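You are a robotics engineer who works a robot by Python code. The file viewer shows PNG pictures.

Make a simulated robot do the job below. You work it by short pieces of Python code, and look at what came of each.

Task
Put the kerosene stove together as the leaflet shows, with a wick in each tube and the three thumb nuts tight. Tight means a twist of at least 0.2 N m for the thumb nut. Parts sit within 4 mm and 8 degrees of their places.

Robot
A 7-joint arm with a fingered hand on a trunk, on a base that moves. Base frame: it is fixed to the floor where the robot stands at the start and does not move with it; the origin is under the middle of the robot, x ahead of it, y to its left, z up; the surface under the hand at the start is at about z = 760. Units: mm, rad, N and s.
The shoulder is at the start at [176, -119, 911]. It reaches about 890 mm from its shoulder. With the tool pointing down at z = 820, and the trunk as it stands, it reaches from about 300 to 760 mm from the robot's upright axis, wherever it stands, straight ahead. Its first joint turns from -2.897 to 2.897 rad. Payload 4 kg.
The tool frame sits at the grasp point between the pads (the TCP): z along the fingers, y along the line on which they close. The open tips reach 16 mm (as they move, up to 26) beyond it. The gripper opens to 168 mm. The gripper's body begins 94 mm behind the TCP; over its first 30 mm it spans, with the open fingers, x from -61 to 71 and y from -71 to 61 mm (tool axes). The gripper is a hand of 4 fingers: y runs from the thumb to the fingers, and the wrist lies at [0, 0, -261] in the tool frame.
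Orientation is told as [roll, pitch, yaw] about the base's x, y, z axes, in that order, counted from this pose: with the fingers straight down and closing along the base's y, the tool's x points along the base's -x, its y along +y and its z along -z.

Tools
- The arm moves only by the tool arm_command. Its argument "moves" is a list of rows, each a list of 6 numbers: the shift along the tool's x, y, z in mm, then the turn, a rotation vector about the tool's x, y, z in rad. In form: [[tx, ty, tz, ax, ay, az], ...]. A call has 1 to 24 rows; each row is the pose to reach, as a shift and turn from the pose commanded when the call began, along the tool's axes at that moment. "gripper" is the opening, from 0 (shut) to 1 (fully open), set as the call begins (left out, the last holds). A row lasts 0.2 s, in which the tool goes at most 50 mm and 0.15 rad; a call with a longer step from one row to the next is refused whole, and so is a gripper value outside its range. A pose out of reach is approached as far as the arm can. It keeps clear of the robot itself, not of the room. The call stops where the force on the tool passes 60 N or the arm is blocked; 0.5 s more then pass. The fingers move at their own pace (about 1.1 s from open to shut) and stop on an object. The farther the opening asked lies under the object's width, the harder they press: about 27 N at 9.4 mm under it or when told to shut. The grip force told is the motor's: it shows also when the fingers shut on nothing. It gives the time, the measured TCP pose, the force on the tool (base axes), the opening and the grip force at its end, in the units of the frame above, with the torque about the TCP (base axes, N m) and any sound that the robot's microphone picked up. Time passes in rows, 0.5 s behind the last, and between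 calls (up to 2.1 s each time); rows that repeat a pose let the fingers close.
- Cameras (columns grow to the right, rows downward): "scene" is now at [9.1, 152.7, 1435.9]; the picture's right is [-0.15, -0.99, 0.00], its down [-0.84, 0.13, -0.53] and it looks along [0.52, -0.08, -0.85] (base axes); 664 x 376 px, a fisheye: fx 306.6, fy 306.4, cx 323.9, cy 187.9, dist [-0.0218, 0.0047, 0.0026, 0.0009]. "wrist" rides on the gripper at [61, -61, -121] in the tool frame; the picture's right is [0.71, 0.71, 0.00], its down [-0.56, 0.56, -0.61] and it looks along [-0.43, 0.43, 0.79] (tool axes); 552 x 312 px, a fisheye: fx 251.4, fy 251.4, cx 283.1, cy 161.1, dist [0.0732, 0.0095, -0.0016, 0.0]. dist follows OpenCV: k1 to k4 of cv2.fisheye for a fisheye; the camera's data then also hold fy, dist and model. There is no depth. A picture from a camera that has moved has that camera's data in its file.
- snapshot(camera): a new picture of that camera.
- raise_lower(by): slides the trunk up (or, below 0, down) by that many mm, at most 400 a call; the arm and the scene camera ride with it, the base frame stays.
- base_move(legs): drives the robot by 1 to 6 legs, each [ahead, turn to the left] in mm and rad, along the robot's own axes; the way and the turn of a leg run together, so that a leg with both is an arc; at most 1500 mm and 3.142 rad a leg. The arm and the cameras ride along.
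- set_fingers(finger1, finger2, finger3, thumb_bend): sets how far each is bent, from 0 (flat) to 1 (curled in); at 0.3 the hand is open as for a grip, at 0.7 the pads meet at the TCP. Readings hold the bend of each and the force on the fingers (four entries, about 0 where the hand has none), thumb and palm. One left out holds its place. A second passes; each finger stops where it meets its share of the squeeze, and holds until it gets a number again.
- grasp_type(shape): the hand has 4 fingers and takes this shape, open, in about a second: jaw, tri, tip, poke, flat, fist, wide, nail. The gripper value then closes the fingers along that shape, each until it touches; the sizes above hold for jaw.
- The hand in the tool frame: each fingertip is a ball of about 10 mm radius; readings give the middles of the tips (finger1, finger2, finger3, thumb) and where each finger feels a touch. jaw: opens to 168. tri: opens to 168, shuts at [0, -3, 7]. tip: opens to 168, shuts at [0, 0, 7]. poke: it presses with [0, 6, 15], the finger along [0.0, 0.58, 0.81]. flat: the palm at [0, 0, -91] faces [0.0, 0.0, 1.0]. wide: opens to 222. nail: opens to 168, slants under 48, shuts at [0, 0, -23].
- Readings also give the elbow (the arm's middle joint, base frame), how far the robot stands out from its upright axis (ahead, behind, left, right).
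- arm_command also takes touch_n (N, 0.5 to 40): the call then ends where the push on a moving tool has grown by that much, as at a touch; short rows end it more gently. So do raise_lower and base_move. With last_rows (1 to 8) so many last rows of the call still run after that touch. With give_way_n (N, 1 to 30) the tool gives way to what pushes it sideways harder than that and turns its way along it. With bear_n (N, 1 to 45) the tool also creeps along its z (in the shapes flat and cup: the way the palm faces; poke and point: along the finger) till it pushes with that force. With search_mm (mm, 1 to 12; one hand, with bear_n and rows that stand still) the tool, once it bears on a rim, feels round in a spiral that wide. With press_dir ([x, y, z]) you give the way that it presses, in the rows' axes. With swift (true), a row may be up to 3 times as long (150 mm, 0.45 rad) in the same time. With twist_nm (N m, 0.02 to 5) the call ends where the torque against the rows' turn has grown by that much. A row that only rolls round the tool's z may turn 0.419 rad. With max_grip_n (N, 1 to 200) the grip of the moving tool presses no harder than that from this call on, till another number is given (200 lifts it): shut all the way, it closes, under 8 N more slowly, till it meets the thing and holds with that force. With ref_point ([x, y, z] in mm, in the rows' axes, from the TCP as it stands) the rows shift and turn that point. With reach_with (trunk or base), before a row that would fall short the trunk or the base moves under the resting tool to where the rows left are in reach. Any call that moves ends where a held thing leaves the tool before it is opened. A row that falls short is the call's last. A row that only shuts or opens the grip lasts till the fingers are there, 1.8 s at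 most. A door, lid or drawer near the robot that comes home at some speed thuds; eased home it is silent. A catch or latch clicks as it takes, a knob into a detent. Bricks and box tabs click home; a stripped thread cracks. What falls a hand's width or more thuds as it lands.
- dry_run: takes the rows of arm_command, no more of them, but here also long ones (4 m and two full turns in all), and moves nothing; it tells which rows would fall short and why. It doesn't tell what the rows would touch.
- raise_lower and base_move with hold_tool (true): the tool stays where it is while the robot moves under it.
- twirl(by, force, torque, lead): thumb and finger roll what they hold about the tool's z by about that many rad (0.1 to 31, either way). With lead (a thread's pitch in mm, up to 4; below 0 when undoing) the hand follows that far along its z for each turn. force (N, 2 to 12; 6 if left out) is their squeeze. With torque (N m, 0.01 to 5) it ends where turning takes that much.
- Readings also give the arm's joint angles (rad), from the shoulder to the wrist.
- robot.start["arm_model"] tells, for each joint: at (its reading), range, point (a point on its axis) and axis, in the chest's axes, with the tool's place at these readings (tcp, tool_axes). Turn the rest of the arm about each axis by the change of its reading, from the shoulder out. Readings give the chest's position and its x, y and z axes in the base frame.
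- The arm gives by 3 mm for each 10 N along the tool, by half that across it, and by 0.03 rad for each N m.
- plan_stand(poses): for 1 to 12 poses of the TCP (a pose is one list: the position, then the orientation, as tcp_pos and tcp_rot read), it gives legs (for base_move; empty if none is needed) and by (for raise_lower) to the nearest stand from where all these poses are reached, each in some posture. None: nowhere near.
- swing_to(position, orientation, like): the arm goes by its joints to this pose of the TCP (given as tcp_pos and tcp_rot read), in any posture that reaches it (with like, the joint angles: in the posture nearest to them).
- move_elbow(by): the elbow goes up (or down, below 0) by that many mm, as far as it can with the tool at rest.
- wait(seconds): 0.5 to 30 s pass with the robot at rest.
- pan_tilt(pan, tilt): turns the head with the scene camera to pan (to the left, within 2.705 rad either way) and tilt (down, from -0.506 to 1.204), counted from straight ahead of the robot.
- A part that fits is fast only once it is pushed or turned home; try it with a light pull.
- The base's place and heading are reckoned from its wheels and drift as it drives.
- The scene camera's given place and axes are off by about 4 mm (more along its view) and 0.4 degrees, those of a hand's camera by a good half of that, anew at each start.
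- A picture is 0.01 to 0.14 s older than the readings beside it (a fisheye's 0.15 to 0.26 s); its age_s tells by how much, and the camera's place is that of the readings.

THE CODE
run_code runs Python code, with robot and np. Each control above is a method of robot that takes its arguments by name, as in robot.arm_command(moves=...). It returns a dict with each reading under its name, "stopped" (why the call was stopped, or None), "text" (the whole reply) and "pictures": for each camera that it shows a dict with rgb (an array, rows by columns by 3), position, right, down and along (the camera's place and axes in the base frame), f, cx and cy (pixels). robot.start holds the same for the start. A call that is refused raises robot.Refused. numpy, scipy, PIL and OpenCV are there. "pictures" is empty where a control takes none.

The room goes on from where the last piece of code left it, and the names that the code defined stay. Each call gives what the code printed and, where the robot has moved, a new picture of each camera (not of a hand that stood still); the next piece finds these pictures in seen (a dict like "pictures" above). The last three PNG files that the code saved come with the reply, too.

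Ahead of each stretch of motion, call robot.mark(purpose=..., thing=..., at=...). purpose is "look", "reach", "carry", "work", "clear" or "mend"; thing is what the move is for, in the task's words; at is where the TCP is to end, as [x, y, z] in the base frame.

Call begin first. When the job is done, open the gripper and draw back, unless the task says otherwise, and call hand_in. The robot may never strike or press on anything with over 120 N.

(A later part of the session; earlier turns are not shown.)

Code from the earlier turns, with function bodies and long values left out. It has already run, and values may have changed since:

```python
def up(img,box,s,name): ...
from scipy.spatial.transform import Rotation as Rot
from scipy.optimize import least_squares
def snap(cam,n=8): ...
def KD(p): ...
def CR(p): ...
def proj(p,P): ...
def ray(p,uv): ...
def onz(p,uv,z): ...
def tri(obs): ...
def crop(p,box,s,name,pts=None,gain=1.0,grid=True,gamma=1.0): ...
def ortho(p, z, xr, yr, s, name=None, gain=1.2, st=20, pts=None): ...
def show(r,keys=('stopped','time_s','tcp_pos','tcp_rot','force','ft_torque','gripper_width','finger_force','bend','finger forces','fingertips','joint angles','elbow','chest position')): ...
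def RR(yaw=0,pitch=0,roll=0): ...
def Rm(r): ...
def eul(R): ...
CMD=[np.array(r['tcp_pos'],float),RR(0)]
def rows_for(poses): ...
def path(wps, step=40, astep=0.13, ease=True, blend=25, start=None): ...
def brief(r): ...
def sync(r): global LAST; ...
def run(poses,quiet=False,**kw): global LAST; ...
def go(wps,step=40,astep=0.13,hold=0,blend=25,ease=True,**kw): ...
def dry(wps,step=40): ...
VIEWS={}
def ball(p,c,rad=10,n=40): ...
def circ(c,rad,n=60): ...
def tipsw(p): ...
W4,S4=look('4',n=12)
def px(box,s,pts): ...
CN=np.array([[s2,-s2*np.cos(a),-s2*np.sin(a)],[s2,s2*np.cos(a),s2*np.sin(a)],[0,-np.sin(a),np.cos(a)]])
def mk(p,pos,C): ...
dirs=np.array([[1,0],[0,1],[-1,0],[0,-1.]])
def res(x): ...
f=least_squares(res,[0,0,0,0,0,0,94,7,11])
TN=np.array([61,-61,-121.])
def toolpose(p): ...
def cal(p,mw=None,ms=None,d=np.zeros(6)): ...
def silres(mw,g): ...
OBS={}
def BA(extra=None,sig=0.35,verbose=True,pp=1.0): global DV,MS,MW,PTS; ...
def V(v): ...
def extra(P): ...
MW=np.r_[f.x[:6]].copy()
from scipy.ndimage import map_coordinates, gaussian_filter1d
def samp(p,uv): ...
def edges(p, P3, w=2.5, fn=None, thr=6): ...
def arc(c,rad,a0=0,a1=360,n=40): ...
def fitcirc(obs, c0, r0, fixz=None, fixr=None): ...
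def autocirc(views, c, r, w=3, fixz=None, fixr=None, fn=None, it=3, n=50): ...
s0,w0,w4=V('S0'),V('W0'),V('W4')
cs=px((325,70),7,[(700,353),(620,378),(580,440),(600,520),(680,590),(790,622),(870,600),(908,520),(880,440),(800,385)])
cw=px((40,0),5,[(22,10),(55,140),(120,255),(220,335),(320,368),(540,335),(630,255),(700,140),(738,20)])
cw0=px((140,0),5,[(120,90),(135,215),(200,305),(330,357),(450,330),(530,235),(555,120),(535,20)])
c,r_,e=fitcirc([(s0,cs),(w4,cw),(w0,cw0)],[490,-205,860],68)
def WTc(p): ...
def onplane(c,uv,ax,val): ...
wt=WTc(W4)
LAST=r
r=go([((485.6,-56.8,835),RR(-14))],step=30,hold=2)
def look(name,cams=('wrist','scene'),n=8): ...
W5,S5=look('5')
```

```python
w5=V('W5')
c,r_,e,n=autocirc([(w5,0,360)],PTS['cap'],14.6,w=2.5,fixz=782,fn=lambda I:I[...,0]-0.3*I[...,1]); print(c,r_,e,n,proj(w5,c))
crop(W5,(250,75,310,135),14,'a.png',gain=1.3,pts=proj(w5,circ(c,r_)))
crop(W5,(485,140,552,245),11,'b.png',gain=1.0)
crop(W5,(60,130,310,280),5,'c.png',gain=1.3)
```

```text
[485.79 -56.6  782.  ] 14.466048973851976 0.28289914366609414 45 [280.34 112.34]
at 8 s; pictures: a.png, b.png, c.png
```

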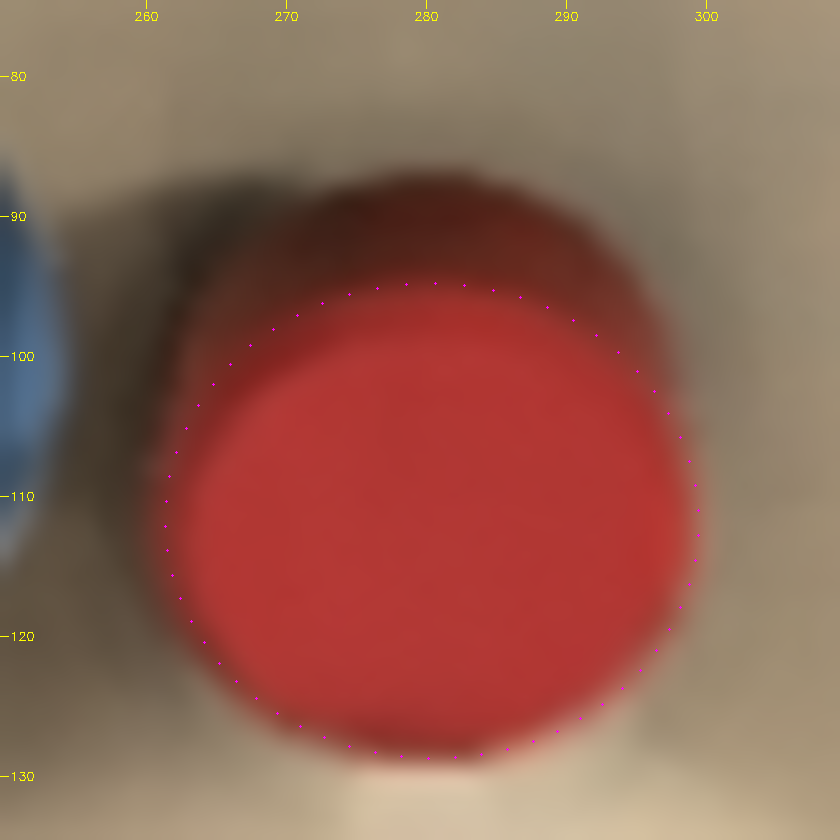

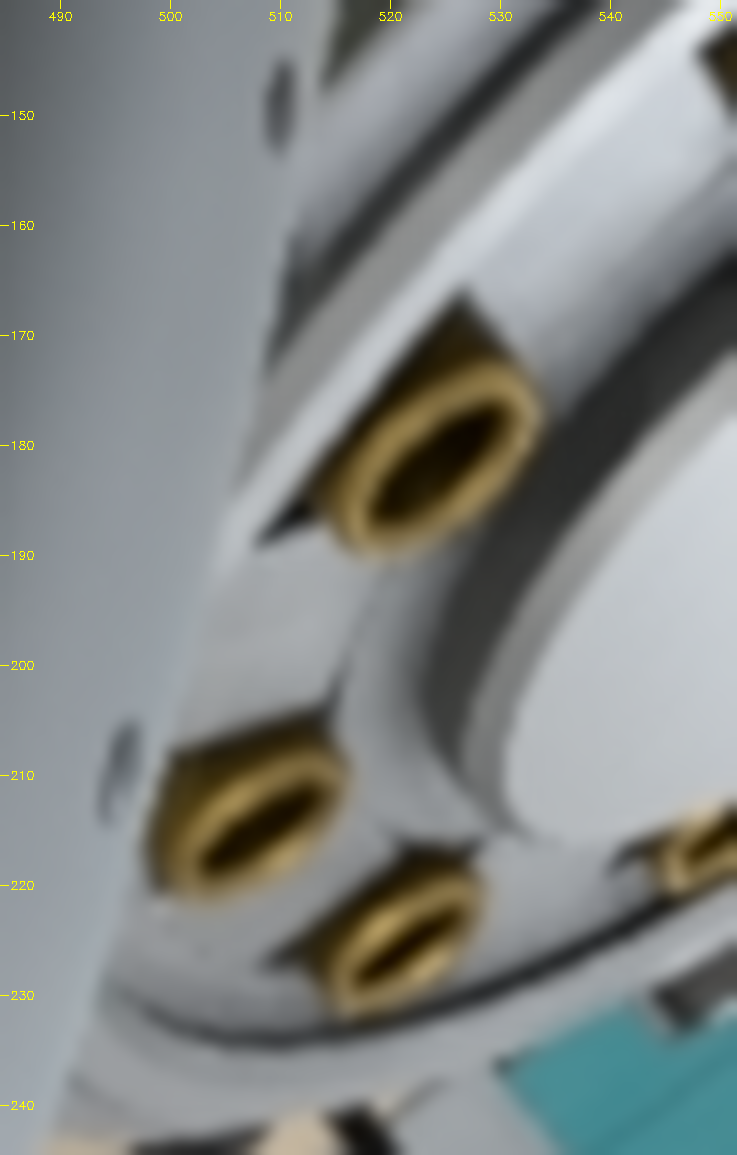

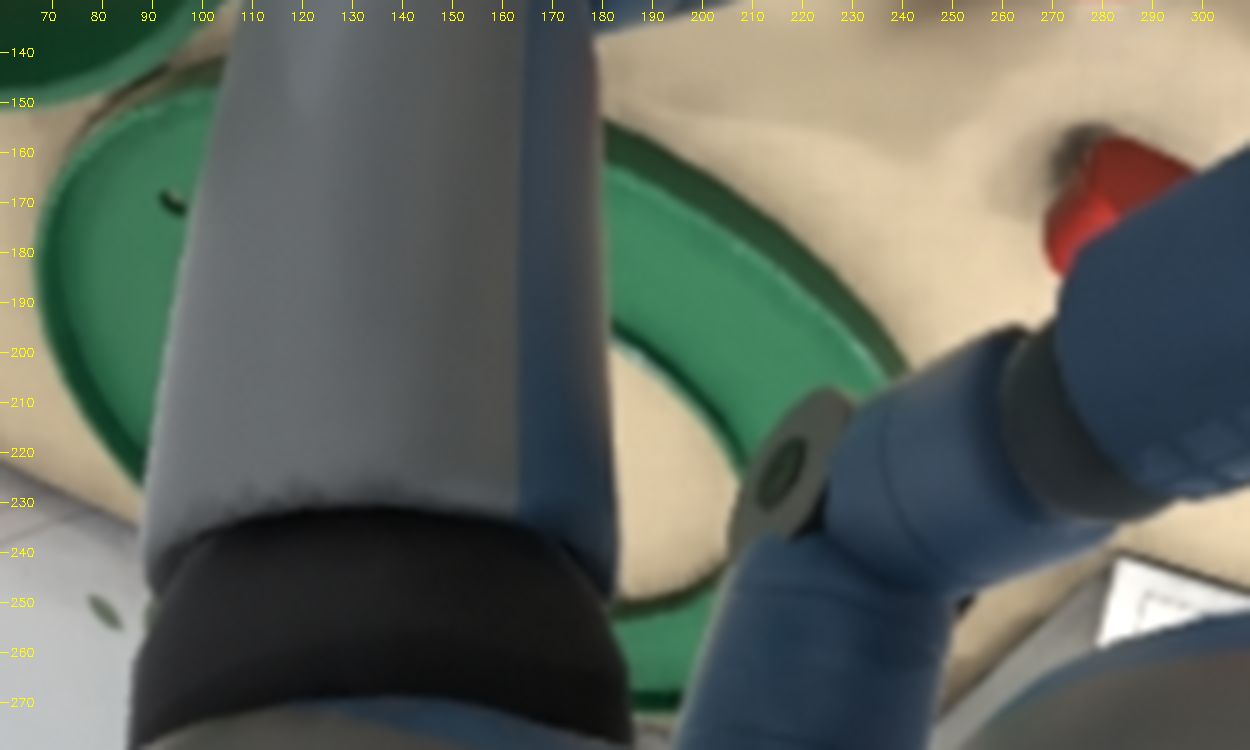

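```python
for k,uv in dict(cap=(280.3,112.3),t1=(523.8,181.2),t0=(507.8,214.7),t7=(521.5,225.3),h2=(94.3,169.6),leafcorner=(282.8,240.6)).items(): OBS[k]['W5']=uv
BA(extra,pp=1.5)
for v in ('W0','W4','W5'):
    print(v,'BA tool',toolpose(VIEWS[v])[0]+DV[v][:3],'cam',toolpose(VIEWS[v])[0],'read',VIEWS[v].get('tcp'))
w5=V('W5')
c,r_,e=fitcirc([(w5,px((250,75),14,[(430,168),(340,185),(520,190),(590,225),(265,228)]))],[485.6,-56.7,762],14.5,fixr=14.6)
for z in (758,760,762,764,766):
    print(z,np.linalg.norm(onz(w5,px((250,75),14,[(430,168),(340,185),(520,190),(590,225),(265,228)]),z)[:,:2]-PTS['cap'][:2],axis=1))
print('thumb knee',onplane(wt,(160.5,92),0,11))
```

```text
MW [-0.03  1.88  1.41] [-0.12  0.09 -0.02] MS [ 0.6  -2.73 -6.29] [-0.29  0.63 -0.43] g [98.5   6.98 12.3 ]
S0 d [ 0.   -0.    0.02] [-0.  0.  0.] rms 0.17 []
W0 d [-1.68  0.31 -0.63] [0.02 0.   0.  ] rms 0.15 []
W4 d [ 2.31 -0.01 -0.62] [-0.    0.01 -0.03] rms 0.11 []
W5 d [-0.48 -0.2   0.75] [ 0.   -0.02  0.03] rms 0.08 []
{'cap': [486.4, -56.3, 780.2], 'nutB': [579.0, 81.4, 786.8], 'nutA': [600.4, 133.8, 786.6], 'nutC': [550.8, 230.5, 786.6], 'spreadknob': [366.3, -80.4, 784.2], 'h1': [649.8, -31.8, 766.7], 'h2': [659.0, -203.7, 766.7], 'h3': [802.6, -110.4, 766.7], 'burner': [383.3, 115.3, 871.5], 'postR': [337.2, 28.1, 928.7], 'postF': [482.2, 119.8, 929.0], 'leafcorner': [645.8, 42.1, 769.1], 't0': [426.0, 100.0, 866.0], 't1': [402.7, 75.4, 865.9], 't2': [368.9, 74.5, 866.0], 't3': [343.8, 97.6, 865.9], 't4': [342.5, 131.6, 866.0], 't5': [365.8, 156.3, 865.9], 't6': [399.4, 157.6, 866.0], 't7': [424.7, 134.3, 865.9], 'neck': [301.2, 153.6, 838.2]}
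W0 BA tool [ 422.99 -110.66 1118.62] cam [ 424.67 -110.97 1119.25] read None
W4 BA tool [488.18 -49.09 926.94] cam [485.87 -49.09 927.55] read [489.5 -47.8 927.1]
W5 BA tool [482.75 -57.48 834.74] cam [483.23 -57.28 833.99] read [484.  -56.6 833.6]
758 [12.5  12.68 12.23 12.84 13.26]
760 [13.28 13.36 12.94 13.37 13.71]
762 [14.05 14.06 13.67 13.93 14.2 ]
764 [14.83 14.76 14.4  14.52 14.72]
766 [15.61 15.47 15.13 15.13 15.27]
thumb knee [ 11.   -67.21 -44.38]
at 8 s; pictures: none, as the robot has not moved
```

```python
def RT(yaw,tilt=0): return RR(yaw)@Rot.from_euler('y',-tilt,degrees=True).as_matrix()
def atp(c,R,off=(0,0,7)): return (np.array(c,float)-R@np.array(off,float),R)
def rel(p,P):  # base point -> tool frame of a calibrated wrist view
    R=CR(p)@(CN@Rot.from_rotvec(MW[3:]).as_matrix()).T; t=p['position']-R@(TN+MW[:3]); return (np.asarray(P)-t)@R
def tp(p):
    R=CR(p)@(CN@Rot.from_rotvec(MW[3:]).as_matrix()).T; return p['position']-R@(TN+MW[:3]),R
Rc=RT(-14,7)
r=go([atp((489,-55.7,797),Rc),atp((489,-55.7,775.5),Rc)],step=16,astep=0.06,blend=8,hold=2)
W6,S6=look('6')
w6=V('W6')
c,r_,e,n=autocirc([(w6,0,360)],PTS['cap'],14.5,w=4,fixz=780,fn=lambda I:I[...,0]-0.3*I[...,1]); print(c,r_,e,n,'in tool',rel(w6,c))
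crop(W6,(200,70,380,230),6,'a.png',gain=1.3,pts=proj(w6,circ(c,r_)))
```

```text
t=9.9 stop=None pos=[487.8, -53.9, 781.3] rot=[  0.2  -6.9 -14. ] F=[0.4, 1.1, 1.0] T=[0.03, 0.0, 0.01] w=115.3 gf=0.0 ff=[0.1, 0.1, 0.0, 0.0, 0.1, 0.0] | mean force=[-0.47, -0.15, 0.2] | joints allow a turn about the tool's z of=[4.538, -1.92]
   cmd-meas [ 0.37 -1.59  1.15] q [0.709, -0.944, 0.15, 2.334, 0.061, 0.55, -1.127] elbow [261.7, -92.1, 1245.3] chest z 992.0
6 cmd [488.17 -55.49 782.45] read [487.8 -53.9 781.3] cam [488.46 -54.18 781.4 ] [  0.28  -6.9  -14.05]
[487.01 -55.34 780.  ] 15.005668557252218 0.20352788889862305 28 in tool [ 1.28 -1.48  1.25]
at 10 s; pictures: scene, wrist, a.png
```

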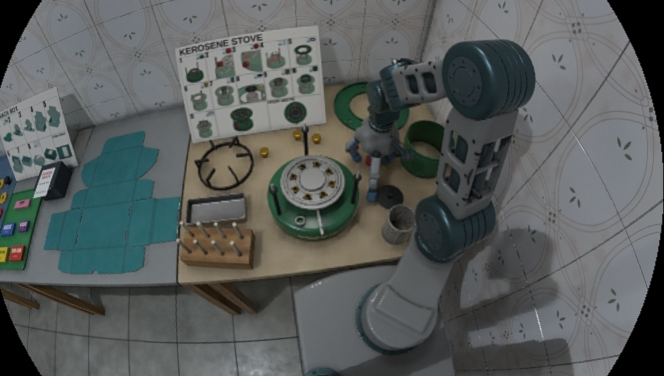

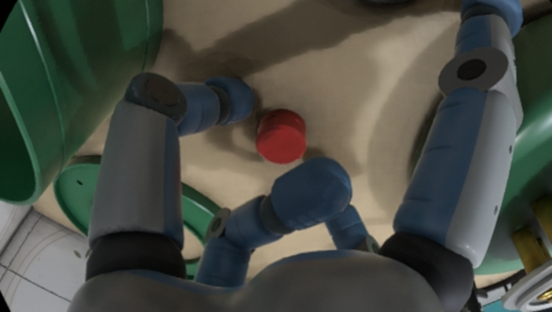

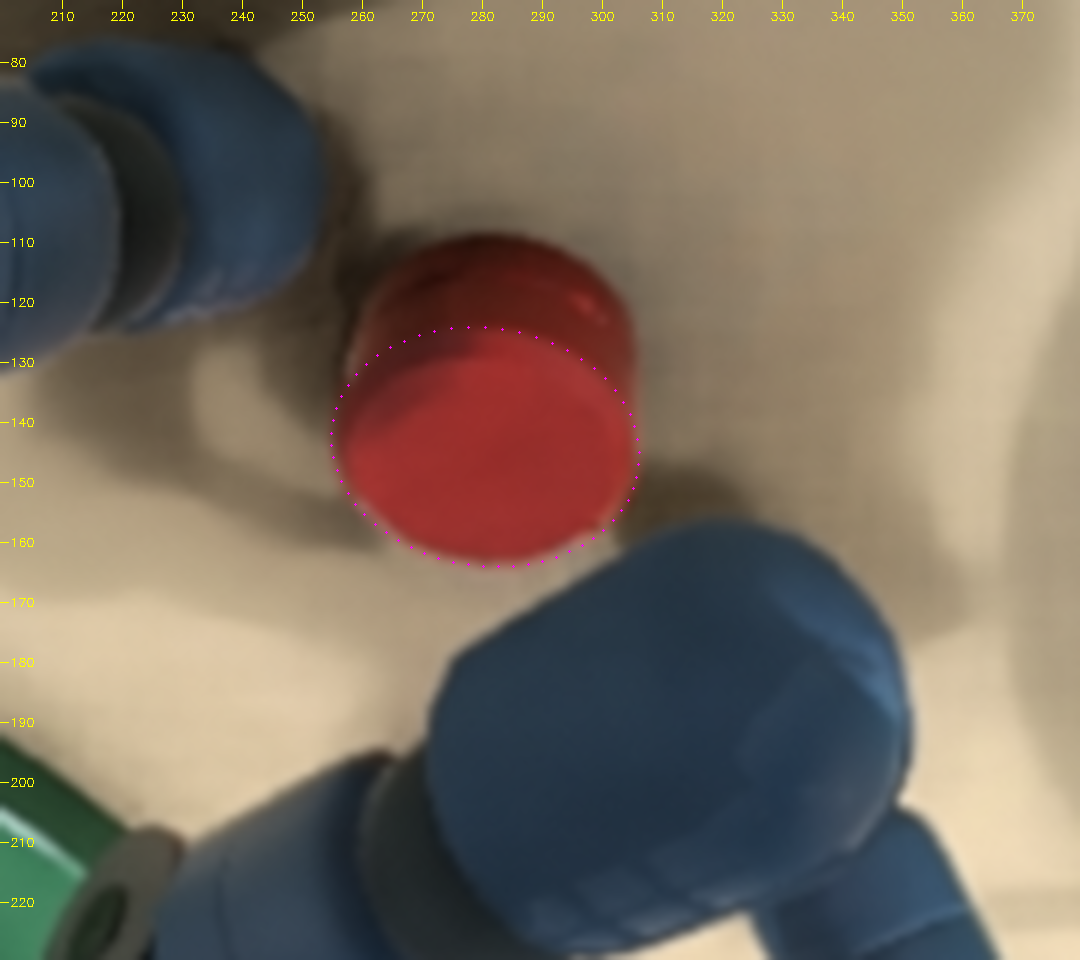

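```python
r=robot.set_fingers(finger2=0.75,thumb_bend=0.75); LAST=r; print(r['text'])
W7,=look('7',cams=('wrist',))
crop(W7,(200,70,380,230),6,'a.png',gain=1.3)
```

```text
time_s: 11.2
tcp_pos: [488.9, -54.4, 783.4]
tcp_rot: [0.005, -0.122, -0.247]
force: [-0.1, -2.8, 4.5]
mean force: [-0.33, -1.01, 1.85]
ft_torque: [0.13, -0.01, 0.04]
gripper_width: 110.0
finger_force: 17.4
shape: fingers
bend: [0.05, 0.55, 1.0, 0.78]
finger forces: [0.1, 16.0, 0.0, 0.0, 18.9, 0.0]
fingertips: [[124.3, -0.3, -12.7], [-0.2, 40.0, 11.9], [22.7, -1.3, -52.1], [0.3, -1.7, 1.0]]
touch: [-, [0.4, 35.6, 9.3], -, [1.2, 3.5, 2.7]]
joint angles: [0.712, -0.942, 0.145, 2.332, 0.061, 0.553, -1.127]
elbow: [256.4, -90.1, 1244.9]
trunk travel left (down, up): [-475.0, 115.0]
robot x, y, heading: [-0.7, 4.6, 0.001]
stands out: [536.0, 255.0, 267.0, 267.0]
chest position: [-1.1, 0.1, 992.1]
chest axes: [[1.0, -0.0003, 0.0003], [0.0003, 1.0, 0.0002], [-0.0003, -0.0002, 1.0]]
head pan, tilt: [-0.148, 1.012]
7 cmd [488.17 -55.49 782.45] read [488.9 -54.4 783.4] cam [488.2  -56.07 783.87] [  0.29  -7.02 -14.08]
at 11 s; pictures: scene, wrist, a.png
```

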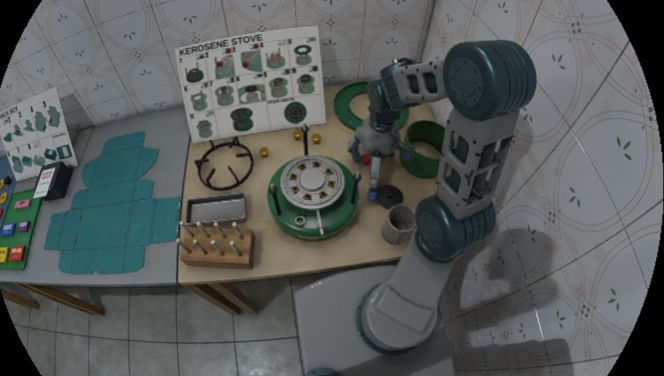

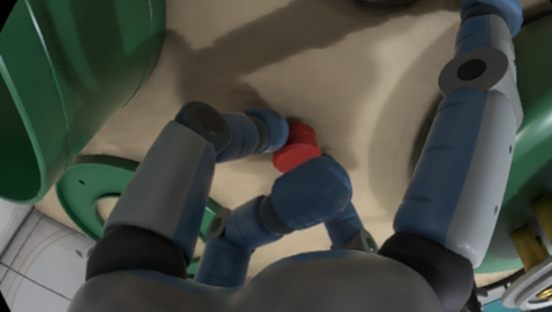

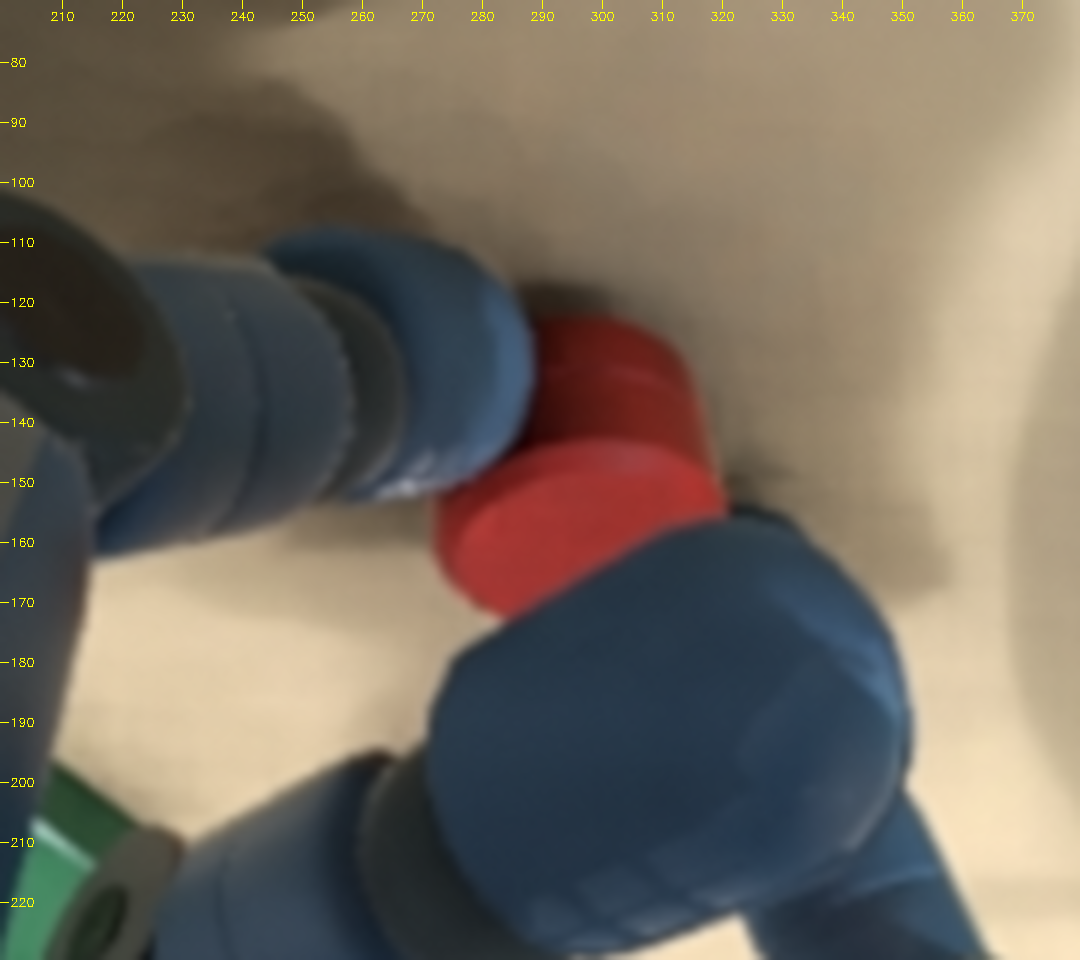

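```python
robot.mark(purpose='mend',thing='filler cap',at=[488,-55,782])
r=robot.set_fingers(thumb_bend=0.645); LAST=r; print(r['text'])
W7,=look('7',cams=('wrist',))
crop(W7,(200,70,380,230),6,'a.png',gain=1.3)
```

```text
time_s: 12.3
tcp_pos: [491.0, -52.4, 782.5]
tcp_rot: [0.007, -0.124, -0.244]
force: [0.9, 1.5, 4.4]
mean force: [0.09, -0.14, 4.41]
ft_torque: [0.24, -0.07, -0.02]
gripper_width: 113.9
finger_force: 2.0
shape: fingers
bend: [0.05, 0.54, 1.0, 0.63]
finger forces: [0.0, 4.6, 0.0, 0.0, 0.0, 0.0]
fingertips: [[124.3, -0.3, -12.7], [0.2, 39.9, 12.7], [22.7, -1.3, -52.1], [-0.4, -27.8, 8.1]]
touch: [-, [5.8, 44.4, 22.7], -, -]
joint angles: [0.709, -0.944, 0.145, 2.332, 0.061, 0.55, -1.126]
elbow: [256.0, -90.4, 1244.9]
trunk travel left (down, up): [-475.0, 115.0]
robot x, y, heading: [-0.7, 4.6, 0.001]
stands out: [536.0, 255.0, 267.0, 267.0]
chest position: [-1.1, 0.3, 992.0]
chest axes: [[1.0, 0.0002, 0.0002], [-0.0002, 1.0, -0.0001], [-0.0002, 0.0001, 1.0]]
head pan, tilt: [-0.148, 1.012]
7 cmd [488.17 -55.49 782.45] read [491.  -52.4 782.5] cam [488.38 -52.28 783.65] [  0.35  -7.12 -14.01]
at 12 s; pictures: scene, wrist, a.png
```

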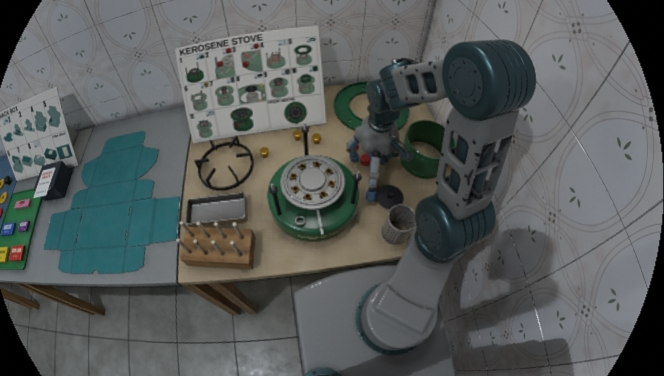

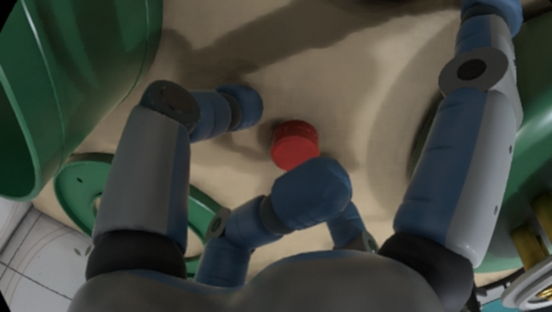

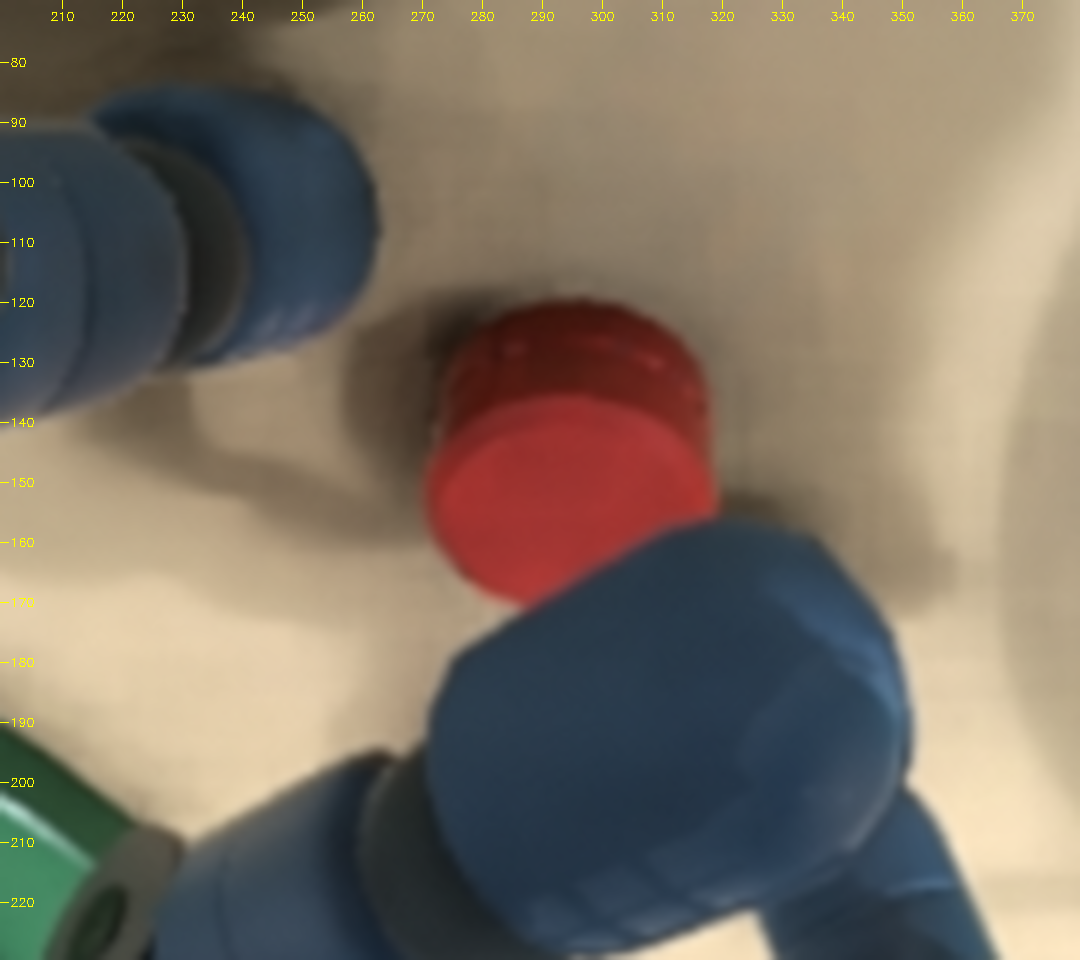

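```python
r=robot.set_fingers(finger2=0.66,thumb_bend=0.66); LAST=r; brief(r); print(r['bend'],r['fingertips'])
W7,=look('7',cams=('wrist',))
crop(W7,(200,70,380,230),6,'a.png',gain=1.3)
```

```text
t=13.6 stop=None pos=[488.3, -53.6, 780.9] rot=[ -0.1  -7.1 -14. ] F=[-0.4, -0.6, -1.2] T=[0.02, -0.04, -0.01] w=112.1 gf=7.3 ff=[0.0, 6.9, 0.0, 0.1, 6.8, 0.0] | mean force=[-0.22, 0.06, 1.06] | touch=[None, [0.1, 17.3, 9.8], None, [0.7, -12.2, 7.3]]
[0.05, 0.62, 1.0, 0.66] [[124.3, -0.3, -12.7], [0.6, 24.4, 8.9], [22.7, -1.3, -52.1], [-0.7, -19.8, 6.8]]
7 cmd [488.17 -55.49 782.45] read [488.3 -53.6 780.9] cam [489.01 -54.77 780.19] [ -0.11  -7.05 -14.06]
at 14 s; pictures: scene, wrist, a.png
```

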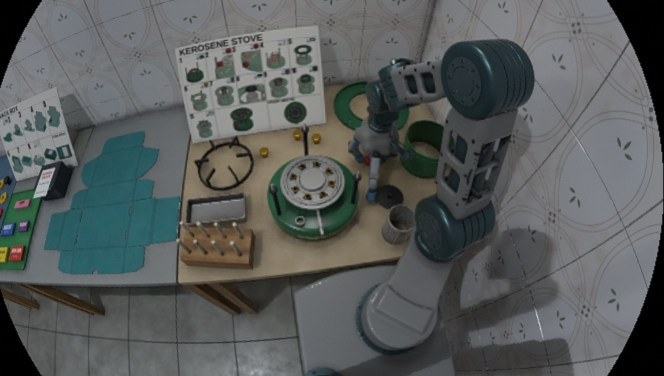

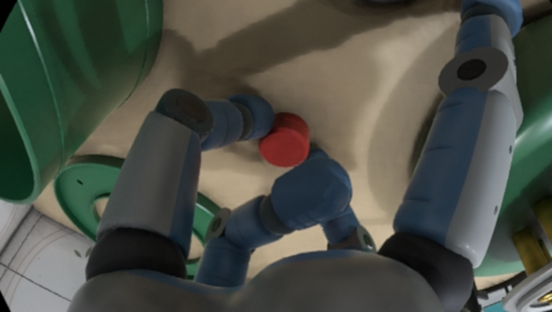

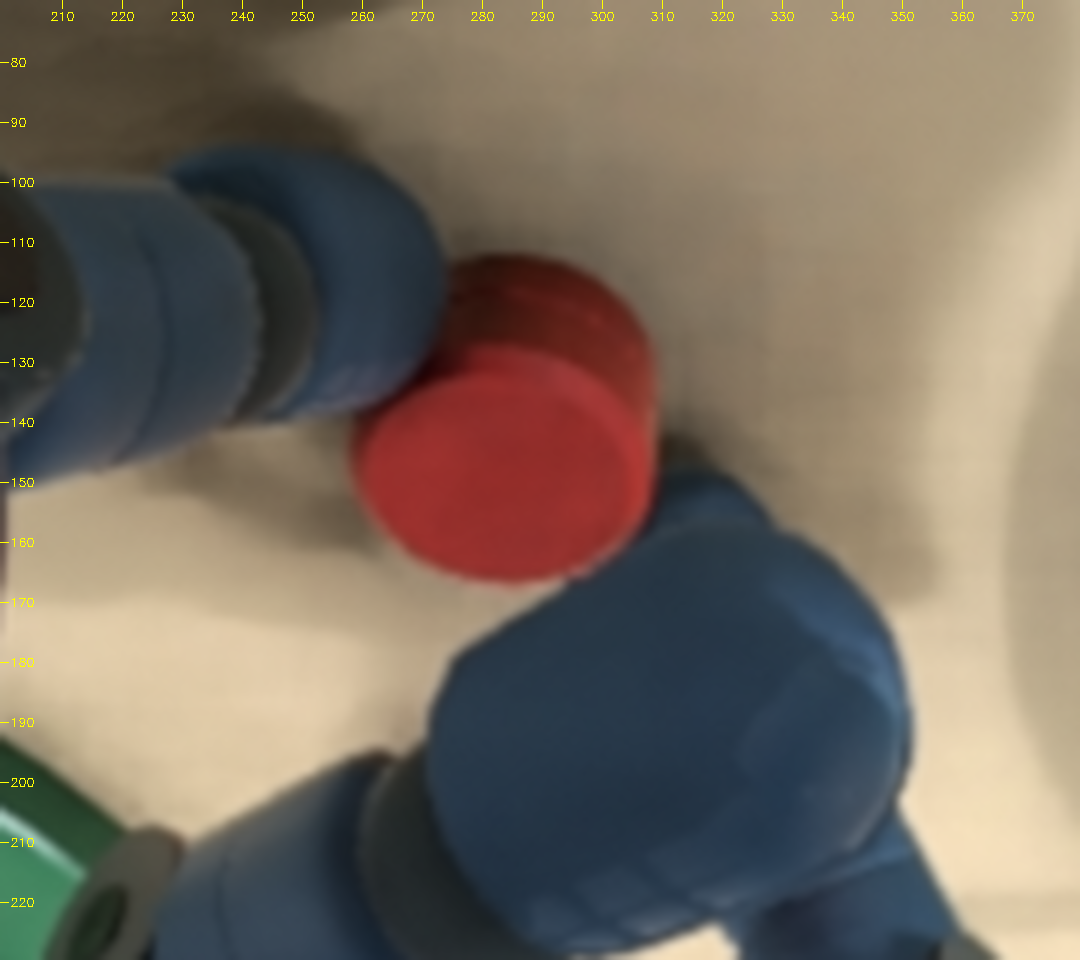

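```python
def handpts(tips):
    # spheres (tool frame) for the four fingers, the body and the camera
    out=[]
    for k in range(4):
        d=dirs[k]; rr=np.dot(tips[k][:2],d); T=np.array([rr+4.5,tips[k][2]]); B=np.array([45.5,-96.])
        if rr<0: T=np.array([rr,tips[k][2]+2])
        v=T-B; L=min(np.linalg.norm(v),116.4); u=v/np.linalg.norm(v); a_=(56**2-60.5**2+L*L)/(2*L); h=np.sqrt(max(56**2-a_**2,0)); K=B+u*a_+np.array([u[1],-u[0]])*h
        for A_,B_,nm in((B,K,'prox'),(K,T,'dist')):
            for t in np.linspace(0,1,12): q=A_*(1-t)+B_*t; out.append((np.r_[d*q[0],q[1]],12.3,f'f{k+1}{nm}'))
        out.append((np.r_[d*35,-120],27,'body'))
    out.append((np.array([0,0,-135.]),45,'body')); out.append((np.array([65,-65,-128.]),20,'cam'))
    return out
def dcyl(P,c,r,z0,z1,ri=0):
    rr=np.linalg.norm(P[:,:2]-np.array(c[:2]),axis=1); a=np.maximum(rr-r,ri-rr if ri else -1e9); b=np.maximum(z0-P[:,2],P[:,2]-z1)
    return np.where((a>0)|(b>0),np.hypot(np.maximum(a,0),np.maximum(b,0)),np.maximum(a,b))
def dseg(P,A,B,r):
    A=np.array(A,float);B=np.array(B,float); t=np.clip((P-A)@(B-A)/((B-A)@(B-A)),0,1); return np.linalg.norm(P-A-t[:,None]*(B-A),axis=1)-r
CEN=np.array([384.2,115.9]); POST={'F':np.array([482.2,119.8]),'R':np.array([337.2,28.1]),'L':np.array([333.2,199.8])}
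OB={'table':lambda P:P[:,2]-760,'tank':lambda P:dcyl(P,CEN,110,760,818),'deck':lambda P:dcyl(P,CEN,72,856,868),'boss':lambda P:dcyl(P,CEN,28,856,872),
 'rod':lambda P:dseg(P,(330,114,838),(266,112,838),3.2),'casing':lambda P:dcyl(P,(478.3,-212.8),67.5,760,858,64),'wall':lambda P:P[:,1]+305}
for k in POST:
    OB['post'+k]=lambda P,k=k:np.minimum(np.minimum(dcyl(P,POST[k],4.5,800,925),dcyl(P,POST[k],9,922,929)),dcyl(P,POST[k],3,925,952))
def clear(poses,tips=None,lim=12,skip=()):
    H=handpts(np.array(LAST['fingertips']) if tips is None else np.array(tips,float)); C=np.array([h[0] for h in H]); Rr=np.array([h[1] for h in H]); best={}
    for p,R in poses:
        Pw=p+C@R.T
        for k,fn in OB.items():
            if k in skip: continue
            d=fn(Pw)-Rr; j=d.argmin()
            if d[j]<lim and (k not in best or d[j]<best[k][0]): best[k]=(round(float(d[j]),1),H[j][2],np.round(p).tolist())
    return best
capT=np.array([0.3,2.5,8.5])   # cap axis at the contact height, tool frame
for yaw in (-16,-12,-8,-4,0,4):
    for z in (834,843):
        print(yaw,z,clear([atp((301.2,153.6,z),RT(yaw,7),capT)]))
Rp=RT(-6,7)
wps=[(CMD[0]+[0,0,60],None),((470,-35,985),Rc),((320,135,995),Rp),atp((299,153.6,960),Rp,capT),atp((301.2,153.6,885),Rp,capT)]
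ps=path(wps,40,blend=25); print(len(ps),clear(path(wps,8,blend=25),lim=20))
```

```text
-16 834 {'tank': (3.3, 'f2dist', [300.0, 151.0, 842.0]), 'deck': (7.0, 'f3prox', [300.0, 151.0, 842.0]), 'rod': (-4.3, 'f4dist', [300.0, 151.0, 842.0]), 'postL': (5.7, 'f2dist', [300.0, 151.0, 842.0])}
-16 843 {'deck': (9.0, 'f4dist', [300.0, 151.0, 851.0]), 'rod': (0.9, 'f4dist', [300.0, 151.0, 851.0]), 'postL': (5.7, 'f2dist', [300.0, 151.0, 851.0])}
-12 834 {'tank': (3.3, 'f2dist', [300.0, 151.0, 842.0]), 'deck': (7.0, 'f3prox', [300.0, 151.0, 842.0]), 'rod': (-4.9, 'f4dist', [300.0, 151.0, 842.0]), 'postL': (9.0, 'f2dist', [300.0, 151.0, 842.0])}
-12 843 {'deck': (6.9, 'f4dist', [300.0, 151.0, 851.0]), 'rod': (0.4, 'f4dist', [300.0, 151.0, 851.0]), 'postL': (9.0, 'f2dist', [300.0, 151.0, 851.0])}
-8 834 {'tank': (3.3, 'f2dist', [300.0, 151.0, 842.0]), 'deck': (6.5, 'f4dist', [300.0, 151.0, 842.0]), 'rod': (-5.3, 'f4dist', [300.0, 151.0, 842.0])}
-8 843 {'deck': (4.6, 'f4dist', [300.0, 151.0, 851.0]), 'rod': (0.1, 'f4dist', [300.0, 151.0, 851.0])}
-4 834 {'tank': (3.3, 'f2dist', [300.0, 151.0, 842.0]), 'deck': (3.8, 'f4dist', [300.0, 151.0, 842.0]), 'rod': (-5.6, 'f4dist', [300.0, 151.0, 842.0])}
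-4 843 {'deck': (2.3, 'f4dist', [300.0, 151.0, 851.0]), 'rod': (-0.1, 'f4dist', [300.0, 151.0, 851.0])}
0 834 {'tank': (3.3, 'f2dist', [300.0, 151.0, 842.0]), 'deck': (1.1, 'f4dist', [300.0, 151.0, 842.0]), 'rod': (-5.8, 'f4dist', [300.0, 151.0, 842.0])}
0 843 {'deck': (0.1, 'f4dist', [300.0, 151.0, 851.0]), 'rod': (-0.2, 'f4dist', [300.0, 151.0, 851.0])}
4 834 {'tank': (3.3, 'f2dist', [301.0, 151.0, 842.0]), 'deck': (-1.6, 'f4dist', [301.0, 151.0, 842.0]), 'rod': (-5.8, 'f4dist', [301.0, 151.0, 842.0])}
4 843 {'deck': (-2.3, 'f4dist', [301.0, 151.0, 851.0]), 'rod': (-0.3, 'f4dist', [301.0, 151.0, 851.0])}
15 {'table': (5.3, 'f2dist', [488.0, -55.0, 786.0]), 'tank': (19.4, 'f1dist', [488.0, -55.0, 786.0]), 'postL': (9.5, 'f2dist', [300.0, 151.0, 902.0]), 'deck': (11.3, 'f4dist', [300.0, 151.0, 893.0])}
at 14 s; pictures: none, as the robot has not moved
```

```python
Rp=RT(-12,7)
robot.mark(purpose='carry',thing='filler cap',at=[300,151,851])
wps=[(CMD[0]+[0,0,70],None),((475,-40,990),Rc),((310,135,1000),Rp),atp((298,153,955),Rp,capT),atp((301,153.6,885),Rp,capT)]
print(clear(path(wps,8,blend=25),lim=20))
r=go(wps,step=40,blend=25,hold=2)
W8,S8=look('8',n=12)
w8=V('W8')
crop(W8,(0,0,552,312),2.6,'a.png',gain=1.2,pts=proj(w8,np.array([PTS[k] for k in PTS])))
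crop(W8,(220,60,360,190),9,'b.png',gain=1.2,pts=proj(w8,circ(PTS['neck'],11)))
```

```text
{'table': (5.3, 'f2dist', [488.0, -55.0, 786.0]), 'tank': (19.4, 'f1dist', [488.0, -55.0, 786.0]), 'postL': (4.9, 'f2dist', [300.0, 151.0, 893.0]), 'deck': (13.3, 'f4dist', [300.0, 151.0, 893.0])}
t=17.4 stop=None pos=[295.1, 154.0, 891.8] rot=[ -0.1  -7.  -11.9] F=[-0.9, 0.1, 0.2] T=[-0.02, 0.01, -0.01] w=112.0 gf=7.1 ff=[0.0, 6.8, 0.0, 0.0, 6.9, 0.0] | mean force=[-0.14, 0.17, -0.44] | touch=[None, [-0.1, 18.0, 9.1], None, [0.0, -11.6, 6.5]] | joints allow a turn about the tool's z of=[3.142, -1.047]
   cmd-meas [ 4.66 -2.69  1.67] q [0.026, -1.503, -0.545, 2.531, 0.305, 1.152, -0.164] elbow [214.6, -110.1, 1234.4] chest z 989.2
8 cmd [299.76 151.31 893.47] read [295.1 154.  891.8] cam [295.5  153.64 892.55] [ -0.06  -7.06 -11.95]
at 17 s; pictures: scene, wrist, a.png, b.png
```

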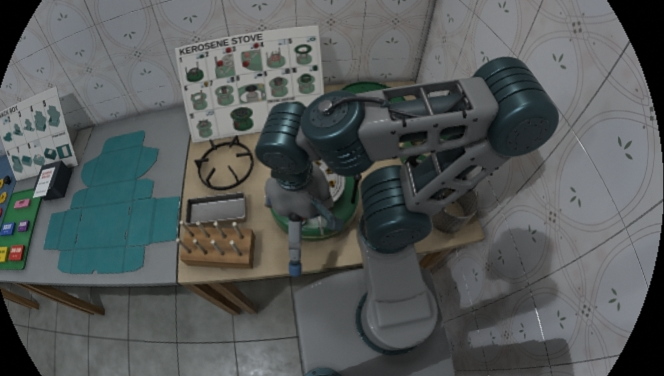

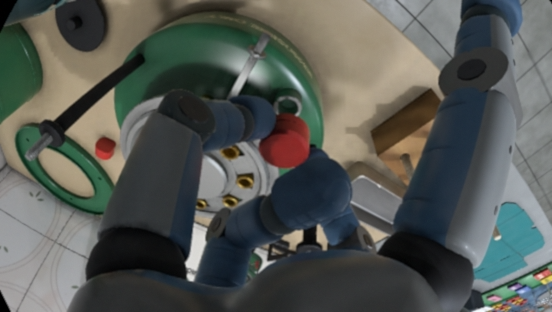

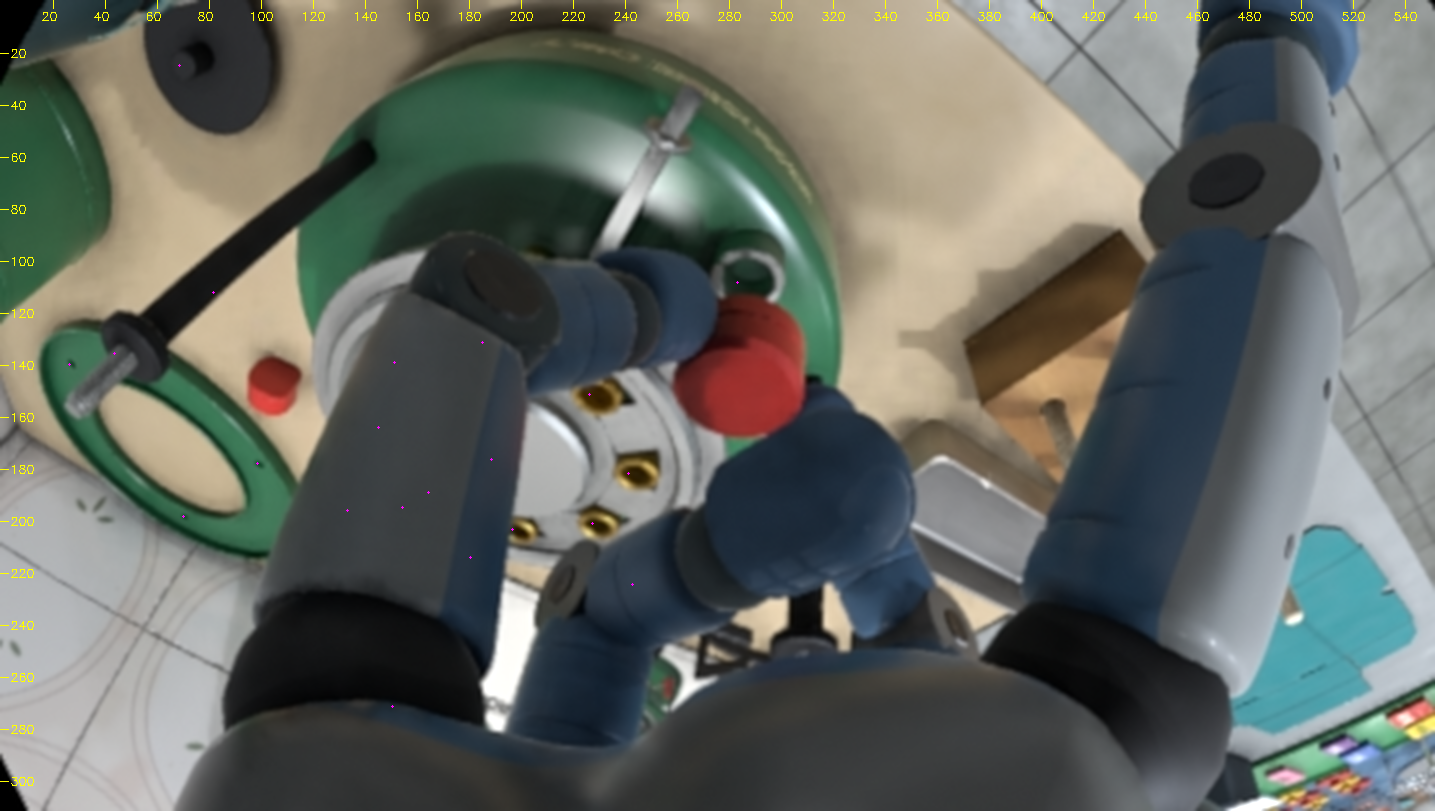

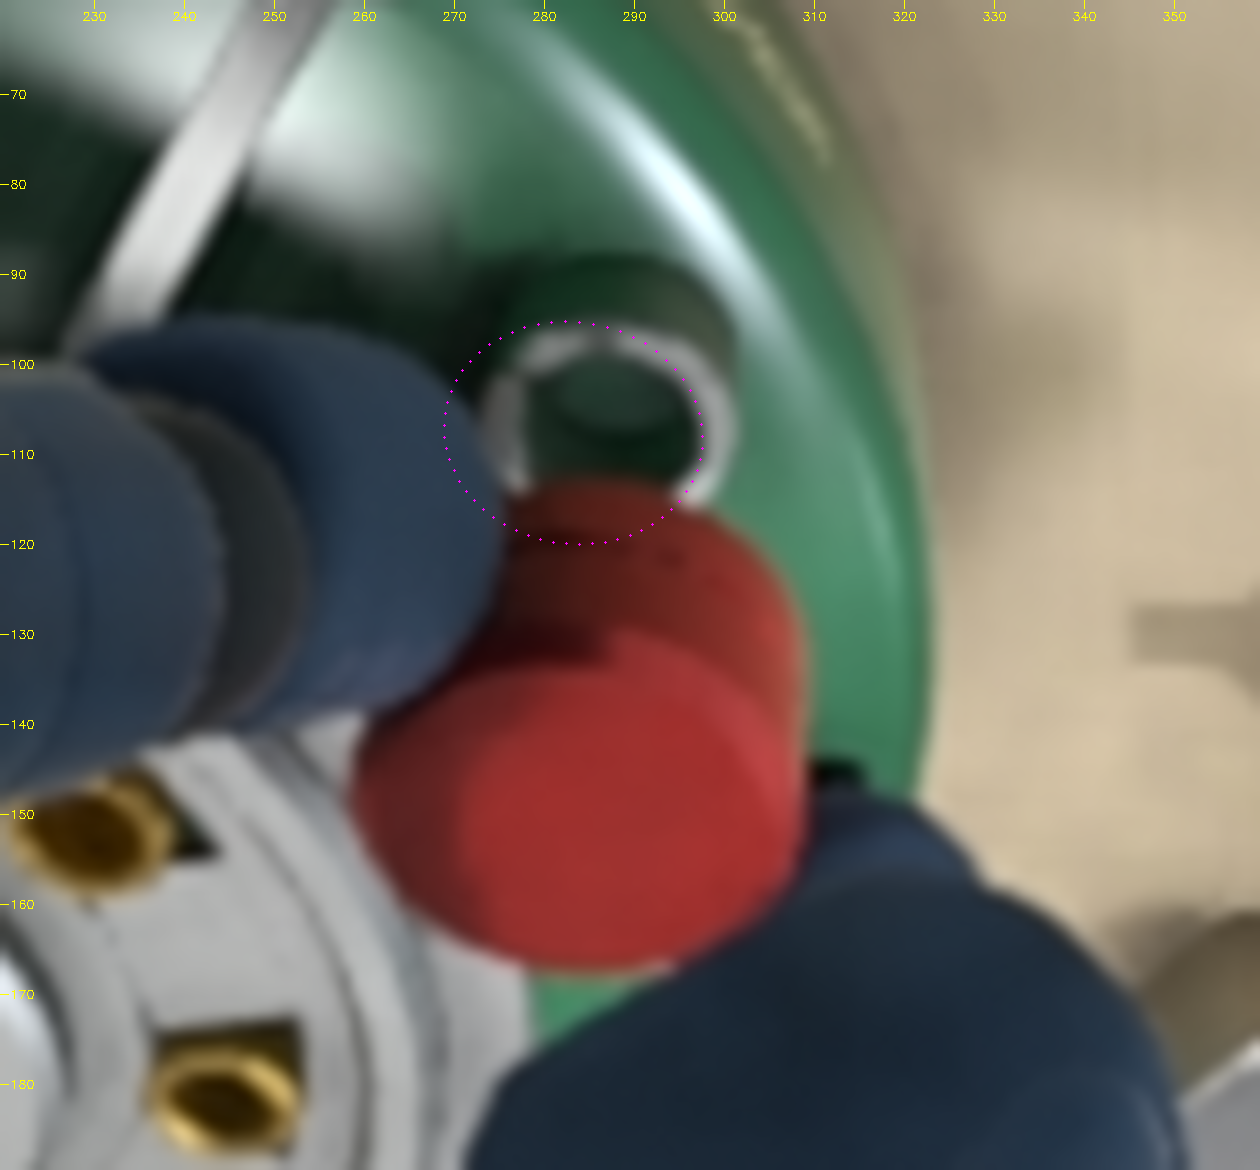

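```python
from scipy.optimize import minimize
def ringfit(p,c,rad,score,rng=4):
    uv=proj(p,circ(c,rad,36)); best=(-1e9,None)
    g=np.arange(-rng,rng+.01,.5); D=np.stack(np.meshgrid(g,g),-1).reshape(-1,2)
    S=score(samp(p,uv[None]+D[:,None])).mean(1); d0=D[S.argmax()]
    s=minimize(lambda d:-score(samp(p,uv+d)).mean(),d0,method='Nelder-Mead',options=dict(xatol=.02,initial_simplex=d0+np.array([[0,0],[.4,0],[0,.4]])))
    return proj(p,np.array(c,float))+s.x,-s.fun
brass=lambda I:np.minimum(I[...,0],2.5*(I[...,0]-I[...,2]))
for v,ks in (('W8',(4,5,6)),('W5',(0,1,7))):
    for rad in (5,5.5,6,6.5):
        print(v,rad,[ (np.round(u,1).tolist(),round(s_)) for u,s_ in (ringfit(V(v),PTS['t%d'%k],rad,brass,5) for k in ks)])
crop(W8,(185,135,275,215),12,'a.png',gain=1.1)
crop(W8,(10,0,130,215),6,'b.png',gain=1.5)
crop(W8,(215,20,310,125),11,'c.png',gain=1.2)
```

```text
W8 5 [([230.4, 153.2], 87), ([244.1, 182.1], 101), ([229.8, 202.2], 106)]
W8 5.5 [([229.3, 153.2], 92), ([244.5, 182.5], 115), ([229.8, 202.2], 118)]
W8 6 [([229.2, 152.8], 91), ([244.5, 182.5], 123), ([229.5, 202.0], 124)]
W8 6.5 [([229.1, 152.5], 82), ([244.4, 182.3], 123), ([229.5, 201.8], 120)]
W5 5 [([507.6, 215.5], 109), ([525.7, 180.7], 106), ([521.2, 225.9], 118)]
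W5 5.5 [([508.3, 215.0], 121), ([524.3, 181.9], 122), ([521.6, 225.6], 128)]
W5 6 [([508.2, 214.8], 125), ([524.5, 181.7], 135), ([521.3, 225.6], 128)]
W5 6.5 [([508.0, 214.7], 118), ([524.4, 181.6], 131), ([521.2, 225.6], 120)]
at 17 s; pictures: a.png, b.png, c.png
```

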